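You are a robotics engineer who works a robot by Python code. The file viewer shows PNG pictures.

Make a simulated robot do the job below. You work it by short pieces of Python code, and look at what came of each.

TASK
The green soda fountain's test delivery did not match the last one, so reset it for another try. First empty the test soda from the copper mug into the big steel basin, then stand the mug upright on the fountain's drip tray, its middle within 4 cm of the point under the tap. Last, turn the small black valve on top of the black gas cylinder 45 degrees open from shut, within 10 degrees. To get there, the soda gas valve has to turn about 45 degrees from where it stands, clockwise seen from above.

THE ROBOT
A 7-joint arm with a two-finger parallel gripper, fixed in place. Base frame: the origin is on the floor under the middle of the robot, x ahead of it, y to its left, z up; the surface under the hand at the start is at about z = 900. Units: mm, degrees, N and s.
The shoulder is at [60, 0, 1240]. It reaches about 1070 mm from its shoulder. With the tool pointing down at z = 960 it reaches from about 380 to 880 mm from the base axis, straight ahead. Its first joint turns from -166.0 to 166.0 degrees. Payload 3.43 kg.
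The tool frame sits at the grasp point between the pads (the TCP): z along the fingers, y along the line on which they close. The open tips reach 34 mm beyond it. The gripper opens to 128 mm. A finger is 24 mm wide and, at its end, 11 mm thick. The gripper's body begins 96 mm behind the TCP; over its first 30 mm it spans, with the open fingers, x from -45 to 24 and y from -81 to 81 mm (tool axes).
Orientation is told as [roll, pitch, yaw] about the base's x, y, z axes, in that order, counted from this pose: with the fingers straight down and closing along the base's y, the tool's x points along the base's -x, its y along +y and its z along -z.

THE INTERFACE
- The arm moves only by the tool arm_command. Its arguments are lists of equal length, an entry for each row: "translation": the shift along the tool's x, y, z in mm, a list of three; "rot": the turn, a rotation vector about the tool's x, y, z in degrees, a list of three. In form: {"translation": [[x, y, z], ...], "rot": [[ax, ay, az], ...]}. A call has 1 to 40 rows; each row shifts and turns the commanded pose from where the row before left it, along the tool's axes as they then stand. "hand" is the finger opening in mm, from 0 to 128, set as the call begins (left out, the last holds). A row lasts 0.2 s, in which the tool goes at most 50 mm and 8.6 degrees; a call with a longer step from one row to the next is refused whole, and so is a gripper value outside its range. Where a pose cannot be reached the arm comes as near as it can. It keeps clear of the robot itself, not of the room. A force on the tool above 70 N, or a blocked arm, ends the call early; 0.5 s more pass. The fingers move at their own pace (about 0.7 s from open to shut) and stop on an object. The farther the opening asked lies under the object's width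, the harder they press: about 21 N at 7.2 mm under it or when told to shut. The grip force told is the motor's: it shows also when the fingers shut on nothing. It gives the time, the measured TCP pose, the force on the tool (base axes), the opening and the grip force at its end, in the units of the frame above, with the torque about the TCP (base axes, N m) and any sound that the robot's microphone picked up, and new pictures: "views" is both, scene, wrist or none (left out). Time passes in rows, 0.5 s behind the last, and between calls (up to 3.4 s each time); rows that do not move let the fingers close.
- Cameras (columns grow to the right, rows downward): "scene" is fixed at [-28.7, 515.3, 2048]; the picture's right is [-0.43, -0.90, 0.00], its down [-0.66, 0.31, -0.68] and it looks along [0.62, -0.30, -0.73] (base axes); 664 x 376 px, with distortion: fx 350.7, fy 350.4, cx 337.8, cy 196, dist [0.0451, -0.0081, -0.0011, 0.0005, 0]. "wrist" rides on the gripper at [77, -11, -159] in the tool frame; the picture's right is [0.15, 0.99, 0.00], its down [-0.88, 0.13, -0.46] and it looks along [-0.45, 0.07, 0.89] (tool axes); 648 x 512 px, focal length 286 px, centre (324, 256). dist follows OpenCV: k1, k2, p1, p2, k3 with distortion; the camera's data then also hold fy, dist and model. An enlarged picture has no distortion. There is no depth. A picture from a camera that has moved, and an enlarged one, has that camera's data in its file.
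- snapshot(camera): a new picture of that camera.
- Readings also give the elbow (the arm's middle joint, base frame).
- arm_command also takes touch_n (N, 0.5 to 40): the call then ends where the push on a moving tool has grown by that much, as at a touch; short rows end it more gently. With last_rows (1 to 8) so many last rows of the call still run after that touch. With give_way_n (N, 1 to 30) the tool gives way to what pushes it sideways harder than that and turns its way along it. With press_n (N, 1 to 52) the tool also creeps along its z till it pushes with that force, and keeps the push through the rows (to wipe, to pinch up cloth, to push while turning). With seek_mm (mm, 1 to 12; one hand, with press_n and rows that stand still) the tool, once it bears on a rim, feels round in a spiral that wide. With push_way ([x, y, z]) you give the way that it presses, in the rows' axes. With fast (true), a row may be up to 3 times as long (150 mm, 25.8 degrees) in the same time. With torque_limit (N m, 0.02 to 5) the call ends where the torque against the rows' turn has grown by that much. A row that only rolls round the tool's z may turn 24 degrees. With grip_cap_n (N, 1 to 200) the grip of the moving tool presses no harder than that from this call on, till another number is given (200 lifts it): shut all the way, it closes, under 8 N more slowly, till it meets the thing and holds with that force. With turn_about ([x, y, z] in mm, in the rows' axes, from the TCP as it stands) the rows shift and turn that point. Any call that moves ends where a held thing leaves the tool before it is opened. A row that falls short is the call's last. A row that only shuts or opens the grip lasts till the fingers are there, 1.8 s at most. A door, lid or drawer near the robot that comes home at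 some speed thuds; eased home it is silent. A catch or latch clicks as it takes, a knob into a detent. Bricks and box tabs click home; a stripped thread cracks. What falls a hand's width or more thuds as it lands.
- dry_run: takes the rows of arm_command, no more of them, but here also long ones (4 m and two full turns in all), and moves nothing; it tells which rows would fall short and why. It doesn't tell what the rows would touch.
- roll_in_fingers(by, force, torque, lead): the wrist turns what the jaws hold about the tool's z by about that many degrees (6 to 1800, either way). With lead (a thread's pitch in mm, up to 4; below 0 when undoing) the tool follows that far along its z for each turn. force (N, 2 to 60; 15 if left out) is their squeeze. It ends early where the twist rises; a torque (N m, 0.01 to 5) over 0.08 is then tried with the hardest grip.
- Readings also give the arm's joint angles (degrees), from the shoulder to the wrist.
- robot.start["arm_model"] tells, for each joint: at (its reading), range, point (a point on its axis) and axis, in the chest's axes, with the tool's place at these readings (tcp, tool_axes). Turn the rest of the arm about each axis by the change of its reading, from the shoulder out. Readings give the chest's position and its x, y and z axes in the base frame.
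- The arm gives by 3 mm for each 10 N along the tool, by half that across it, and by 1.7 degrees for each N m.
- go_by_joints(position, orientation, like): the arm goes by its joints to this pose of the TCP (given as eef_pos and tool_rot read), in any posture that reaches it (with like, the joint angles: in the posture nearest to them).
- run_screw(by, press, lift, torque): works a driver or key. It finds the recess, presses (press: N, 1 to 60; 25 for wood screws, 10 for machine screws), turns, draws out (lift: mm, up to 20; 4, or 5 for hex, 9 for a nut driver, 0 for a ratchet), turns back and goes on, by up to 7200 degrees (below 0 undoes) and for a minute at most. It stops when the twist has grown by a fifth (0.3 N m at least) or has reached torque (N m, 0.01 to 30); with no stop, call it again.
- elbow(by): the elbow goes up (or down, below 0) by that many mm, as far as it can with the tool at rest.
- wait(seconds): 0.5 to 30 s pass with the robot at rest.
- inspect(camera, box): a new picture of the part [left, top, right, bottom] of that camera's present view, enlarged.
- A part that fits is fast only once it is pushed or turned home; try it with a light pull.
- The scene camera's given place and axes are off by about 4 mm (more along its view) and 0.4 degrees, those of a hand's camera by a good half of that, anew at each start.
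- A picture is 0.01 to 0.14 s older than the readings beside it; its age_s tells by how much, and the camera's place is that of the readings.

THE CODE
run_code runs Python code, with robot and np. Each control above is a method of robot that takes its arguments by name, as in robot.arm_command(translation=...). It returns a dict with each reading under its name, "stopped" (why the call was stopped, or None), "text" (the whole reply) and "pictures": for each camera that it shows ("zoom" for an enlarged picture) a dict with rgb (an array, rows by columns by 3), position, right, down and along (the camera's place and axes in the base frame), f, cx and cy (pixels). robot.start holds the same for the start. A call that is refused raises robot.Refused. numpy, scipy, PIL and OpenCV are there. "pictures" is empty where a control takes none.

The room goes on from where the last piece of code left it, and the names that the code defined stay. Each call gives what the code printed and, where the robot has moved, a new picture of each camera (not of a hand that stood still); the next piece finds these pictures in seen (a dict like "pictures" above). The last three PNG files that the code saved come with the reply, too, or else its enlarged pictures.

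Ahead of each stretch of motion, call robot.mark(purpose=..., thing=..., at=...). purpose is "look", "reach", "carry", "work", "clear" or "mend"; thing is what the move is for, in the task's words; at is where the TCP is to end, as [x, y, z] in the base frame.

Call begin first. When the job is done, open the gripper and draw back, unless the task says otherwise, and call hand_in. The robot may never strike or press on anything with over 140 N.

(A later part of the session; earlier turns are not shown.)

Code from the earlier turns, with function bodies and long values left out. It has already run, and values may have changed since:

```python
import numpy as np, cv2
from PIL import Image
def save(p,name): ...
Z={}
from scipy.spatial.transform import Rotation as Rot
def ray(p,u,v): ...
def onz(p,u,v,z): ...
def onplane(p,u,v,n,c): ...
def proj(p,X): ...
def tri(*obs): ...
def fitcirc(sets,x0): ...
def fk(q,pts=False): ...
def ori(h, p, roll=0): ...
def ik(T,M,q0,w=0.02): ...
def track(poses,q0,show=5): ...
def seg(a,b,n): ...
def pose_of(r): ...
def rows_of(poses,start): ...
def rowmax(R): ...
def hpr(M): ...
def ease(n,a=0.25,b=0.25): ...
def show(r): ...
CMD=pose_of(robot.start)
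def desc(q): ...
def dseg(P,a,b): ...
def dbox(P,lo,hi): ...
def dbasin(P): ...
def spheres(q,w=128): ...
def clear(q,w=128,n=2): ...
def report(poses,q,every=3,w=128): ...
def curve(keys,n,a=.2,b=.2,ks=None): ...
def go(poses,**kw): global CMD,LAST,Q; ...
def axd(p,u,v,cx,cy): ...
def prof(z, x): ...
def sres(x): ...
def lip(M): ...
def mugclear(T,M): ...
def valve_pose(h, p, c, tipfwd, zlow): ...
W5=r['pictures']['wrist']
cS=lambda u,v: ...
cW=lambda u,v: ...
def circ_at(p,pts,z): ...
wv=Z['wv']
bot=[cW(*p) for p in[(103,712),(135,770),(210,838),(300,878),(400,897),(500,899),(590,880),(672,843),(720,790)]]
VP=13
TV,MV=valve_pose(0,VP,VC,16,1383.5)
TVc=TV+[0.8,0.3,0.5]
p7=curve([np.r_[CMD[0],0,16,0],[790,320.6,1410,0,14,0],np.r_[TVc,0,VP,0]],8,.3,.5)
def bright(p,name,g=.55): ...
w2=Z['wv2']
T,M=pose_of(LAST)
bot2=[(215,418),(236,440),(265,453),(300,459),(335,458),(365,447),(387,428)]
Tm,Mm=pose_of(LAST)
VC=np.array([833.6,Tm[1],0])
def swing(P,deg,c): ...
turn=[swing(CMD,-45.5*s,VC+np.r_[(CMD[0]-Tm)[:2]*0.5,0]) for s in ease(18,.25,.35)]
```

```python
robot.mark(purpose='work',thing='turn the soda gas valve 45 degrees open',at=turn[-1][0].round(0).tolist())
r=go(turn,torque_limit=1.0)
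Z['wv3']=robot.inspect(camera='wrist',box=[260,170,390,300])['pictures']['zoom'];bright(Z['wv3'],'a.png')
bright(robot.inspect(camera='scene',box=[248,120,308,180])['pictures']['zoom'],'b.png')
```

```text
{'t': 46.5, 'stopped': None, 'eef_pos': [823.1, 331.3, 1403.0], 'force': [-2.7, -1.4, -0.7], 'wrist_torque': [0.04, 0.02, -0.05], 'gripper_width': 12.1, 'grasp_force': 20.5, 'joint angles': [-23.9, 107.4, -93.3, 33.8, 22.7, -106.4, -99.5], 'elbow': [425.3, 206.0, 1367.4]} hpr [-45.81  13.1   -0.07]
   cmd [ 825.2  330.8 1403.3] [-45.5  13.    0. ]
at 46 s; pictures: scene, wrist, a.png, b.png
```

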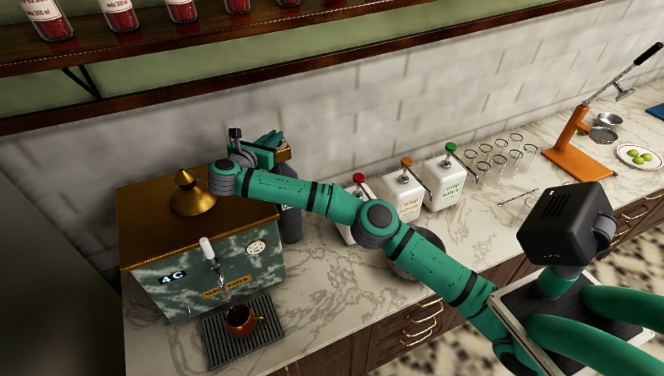

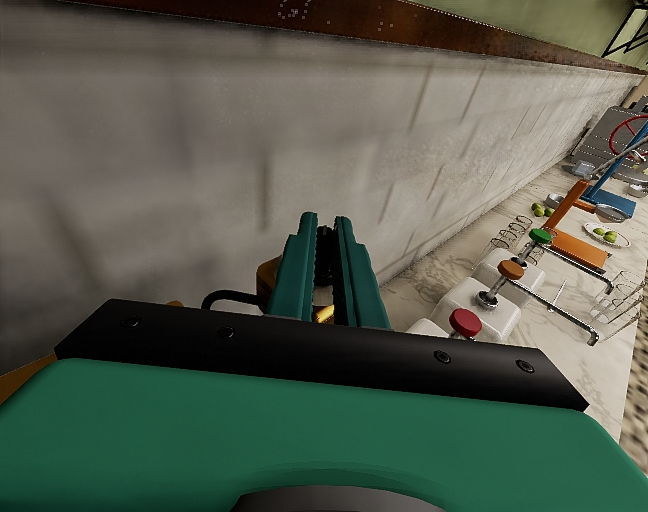

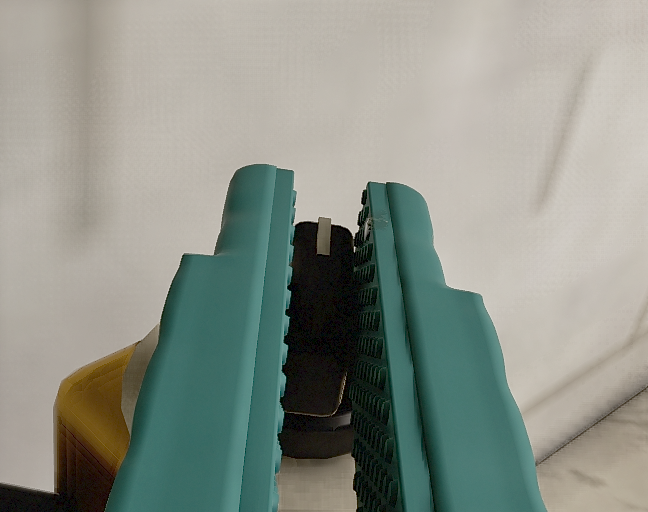

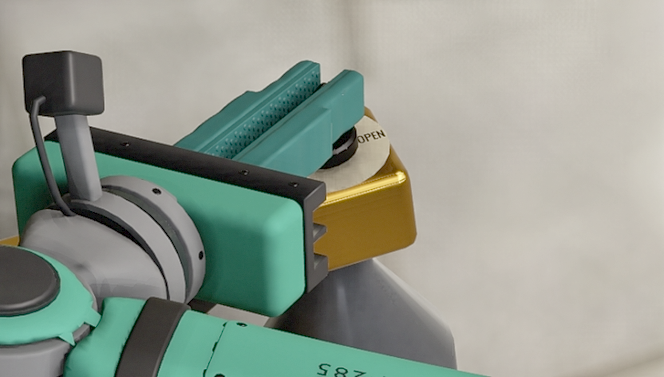

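```python
a=np.r_[CMD[0],hpr(CMD[1])]
p8=[CMD]*2+curve([a,a+[-14,5,26,1.5,0,0],[770,328,1455,-33,15,0],[690,305,1465,-15,18,0]],13,.35,.3)
print(rowmax(rows_of(p8,CMD)));report(p8,Q,2,70)
d=robot.dry_run(**rows_of(p8,CMD))['text'];print(d)
if 'every row' in d:
    robot.mark(purpose='clear',thing='soda gas valve',at=[690,305,1465])
    r=go(p8,hand=70)
    Z['sv']=robot.inspect(camera='scene',box=[248,120,308,180])['pictures']['zoom'];bright(Z['sv'],'a.png')
    Z['smug']=robot.inspect(camera='scene',box=[160,220,300,376])['pictures']['zoom'];bright(Z['smug'],'b.png',.7)
```

```text
(np.float64(17.3), np.float64(3.6), 15)
0 [ -24.  107.  -93.   33.   23. -106. -100.] tcp [ 825.  331. 1403.] e0 d810 elb [ 421.  209. 1367.] [(50, 'finial', 'body2'), (81, 'tap', 'wrist')]
2 [ -25.  107.  -94.   31.   22. -105. -100.] tcp [ 825.  332. 1407.] e0 d811 elb [ 419.  213. 1369.] [(51, 'finial', 'body2'), (83, 'tap', 'wrist')]
4 [ -23.  110.  -92.   38.   24. -108. -101.] tcp [ 809.  336. 1432.] e0 d802 elb [ 422.  196. 1385.] [(68, 'finial', 'body2'), (98, 'tap', 'wrist')]
6 [ -14.  112.  -88.   55.   27. -112. -100.] tcp [ 786.  331. 1449.] e0 d765 elb [ 440.  138. 1405.] [(97, 'finial', 'body'), (128, 'shelf', 'cam')]
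8 [  -7.  113.  -83.   69.   30. -113.  -99.] tcp [ 759.  325. 1458.] e0 d721 elb [ 450.   89. 1415.] [(131, 'finial', 'body'), (145, 'shelf', 'cam')]
10 [  -1.  113.  -77.   81.   34. -114.  -99.] tcp [ 729.  317. 1462.] e0 d677 elb [ 455.   47. 1420.] [(155, 'cyl', 'finger'), (169, 'shelf', 'cam')]
12 [   4.  113.  -73.   90.   36. -114. -100.] tcp [ 702.  309. 1465.] e0 d637 elb [ 457.   12. 1420.] [(167, 'cyl', 'finger'), (185, 'fountain', 'finger')]
14 [   6.  113.  -71.   94.   38. -114. -100.] tcp [ 690.  305. 1465.] e0 d621 elb [ 458.   -1. 1420.] [(172, 'cyl', 'finger'), (186, 'fountain', 'finger')]
every row is in reach
{'t': 50.4, 'stopped': None, 'eef_pos': [686.7, 303.1, 1463.2], 'force': [-0.2, 0.4, 0.6], 'wrist_torque': [-0.03, 0.0, 0.0], 'gripper_width': 70.1, 'grasp_force': 0.0, 'joint angles': [6.3, 114.0, -72.3, 94.4, 39.6, -113.3, -97.9], 'elbow': [456.0, -2.5, 1427.6]} hpr [-15.15  17.8    0.29]
   cmd [ 690.  305. 1465.] [-15.  18.   0.]
at 50 s; pictures: scene, wrist, a.png, b.png
```

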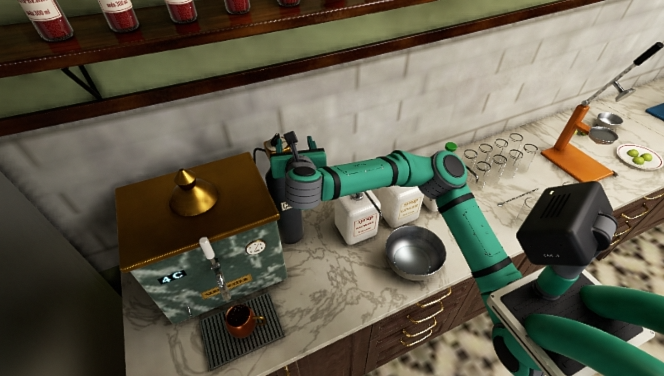

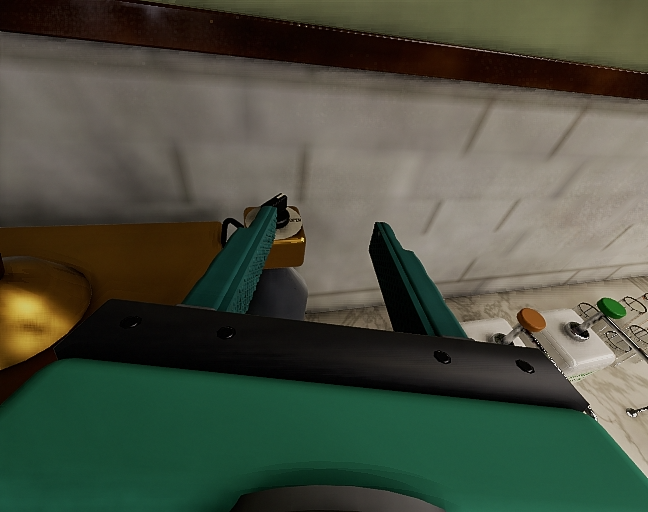

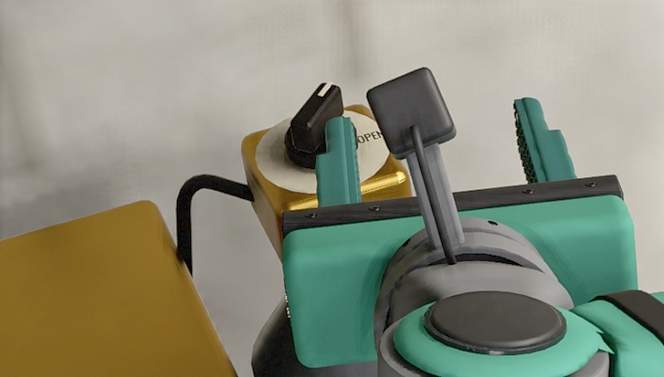

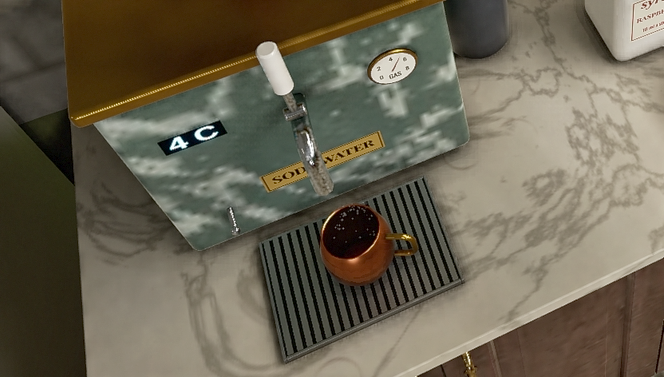

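```python
Image.fromarray(np.clip((Z['sv']['rgb']/255.)**.5*255,0,255).astype('uint8')).crop((230,70,430,290)).resize((1000,1100),Image.BICUBIC).save('a.png')
Z['wv4']=robot.inspect(camera='wrist',box=[240,175,330,250])['pictures']['zoom'];bright(Z['wv4'],'b.png')
bright(robot.inspect(camera='scene',box=[300,190,500,310])['pictures']['zoom'],'c.png',.9)
def markangle(p,z,box):
    im=p['rgb'].astype(float).mean(2);l,t,r_,b=box;sub=im[t:b,l:r_]
    return sub
rim5=[(274,163),(280,152),(295,145),(315,144),(335,149),(351,159),(359,172),(356,185),(344,192),(325,195),(303,191),(285,181)]
print('mug rim',circ_at(W5,rim5,1002.4))
```

```text
mug rim (array([536.63, 595.8 ,  37.39]), np.float64(0.8))
at 50 s; pictures: a.png, b.png, c.png
```

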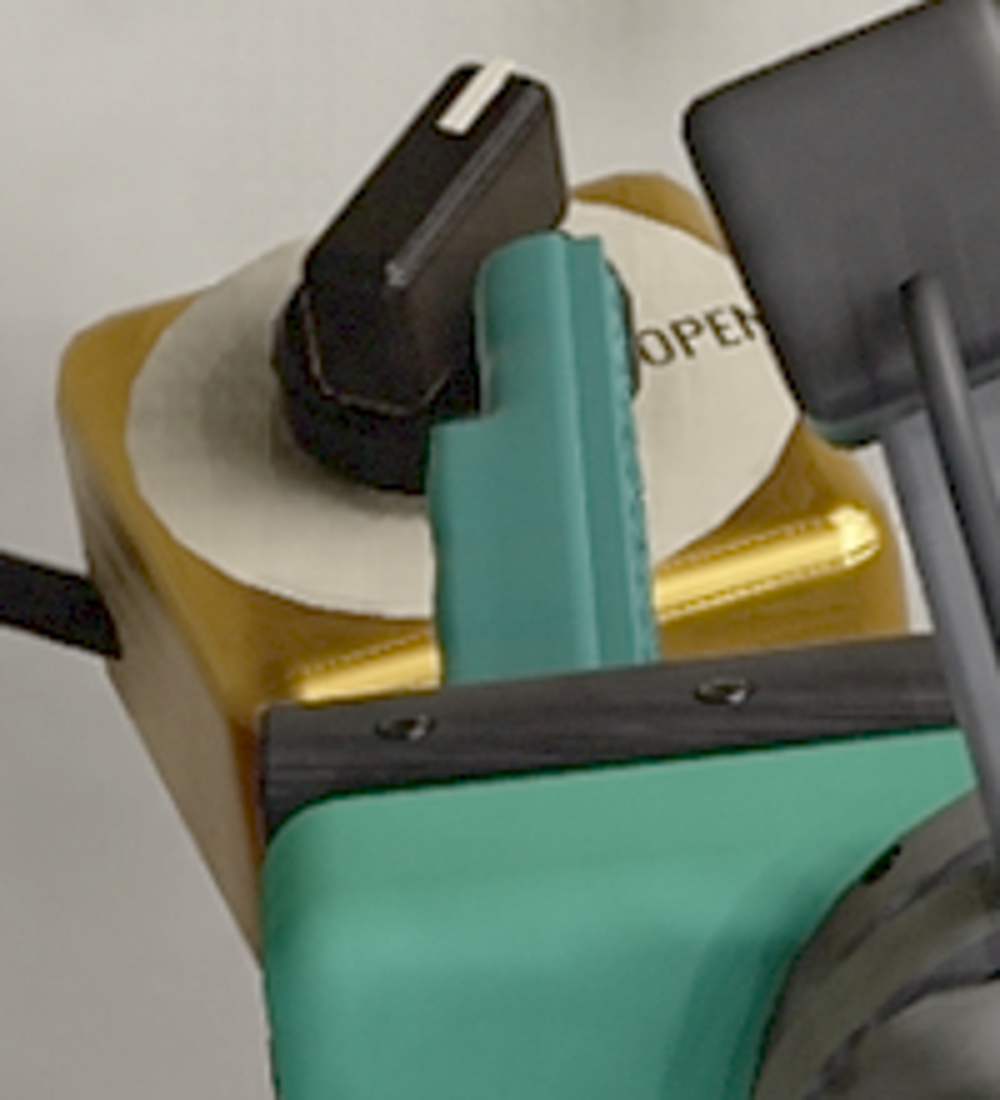

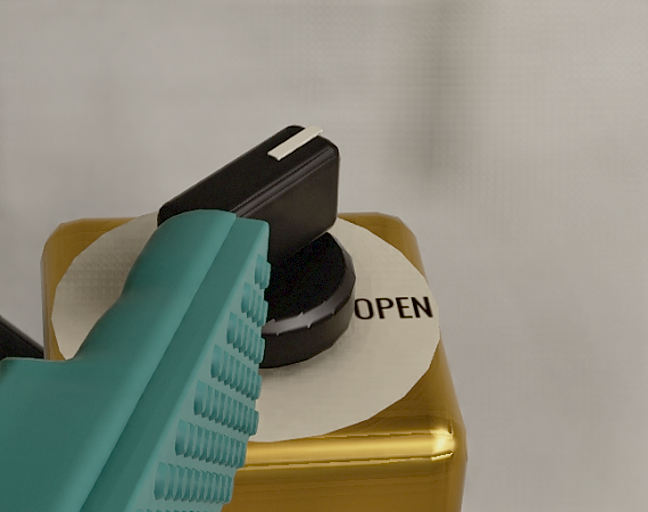

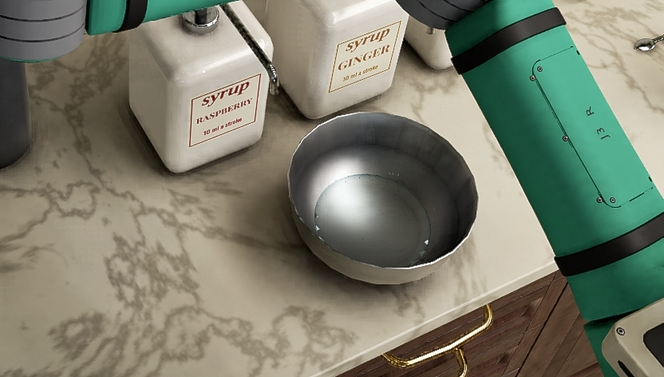

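```python
def ang(p,a,b,z=1399):
    d=onz(p,*b,z)-onz(p,*a,z);return round(np.degrees(np.arctan2(d[1],d[0])),1)
print('wrist edge',ang(Z['wv4'],(163,204),(288,127)),'mark',ang(Z['wv4'],(273,156),(317,129)))
print('scene edge',ang(Z['sv'],cS(315,245),cS(450,75)),'mark',ang(Z['sv'],cS(450,128),cS(503,62)),'before',ang(Z['valve'],cS(408,132),cS(373,62)))
print('mug to tap',np.hypot(536.6-534.3,595.8-593.8))
```

```text
wrist edge -46.1 mark -46.6
scene edge -45.5 mark -45.9 before -2.4
mug to tap 3.0479501308256856
at 50 s; pictures: none, as the robot has not moved
```

Request:
hand_in()

```text
Handed in.
```

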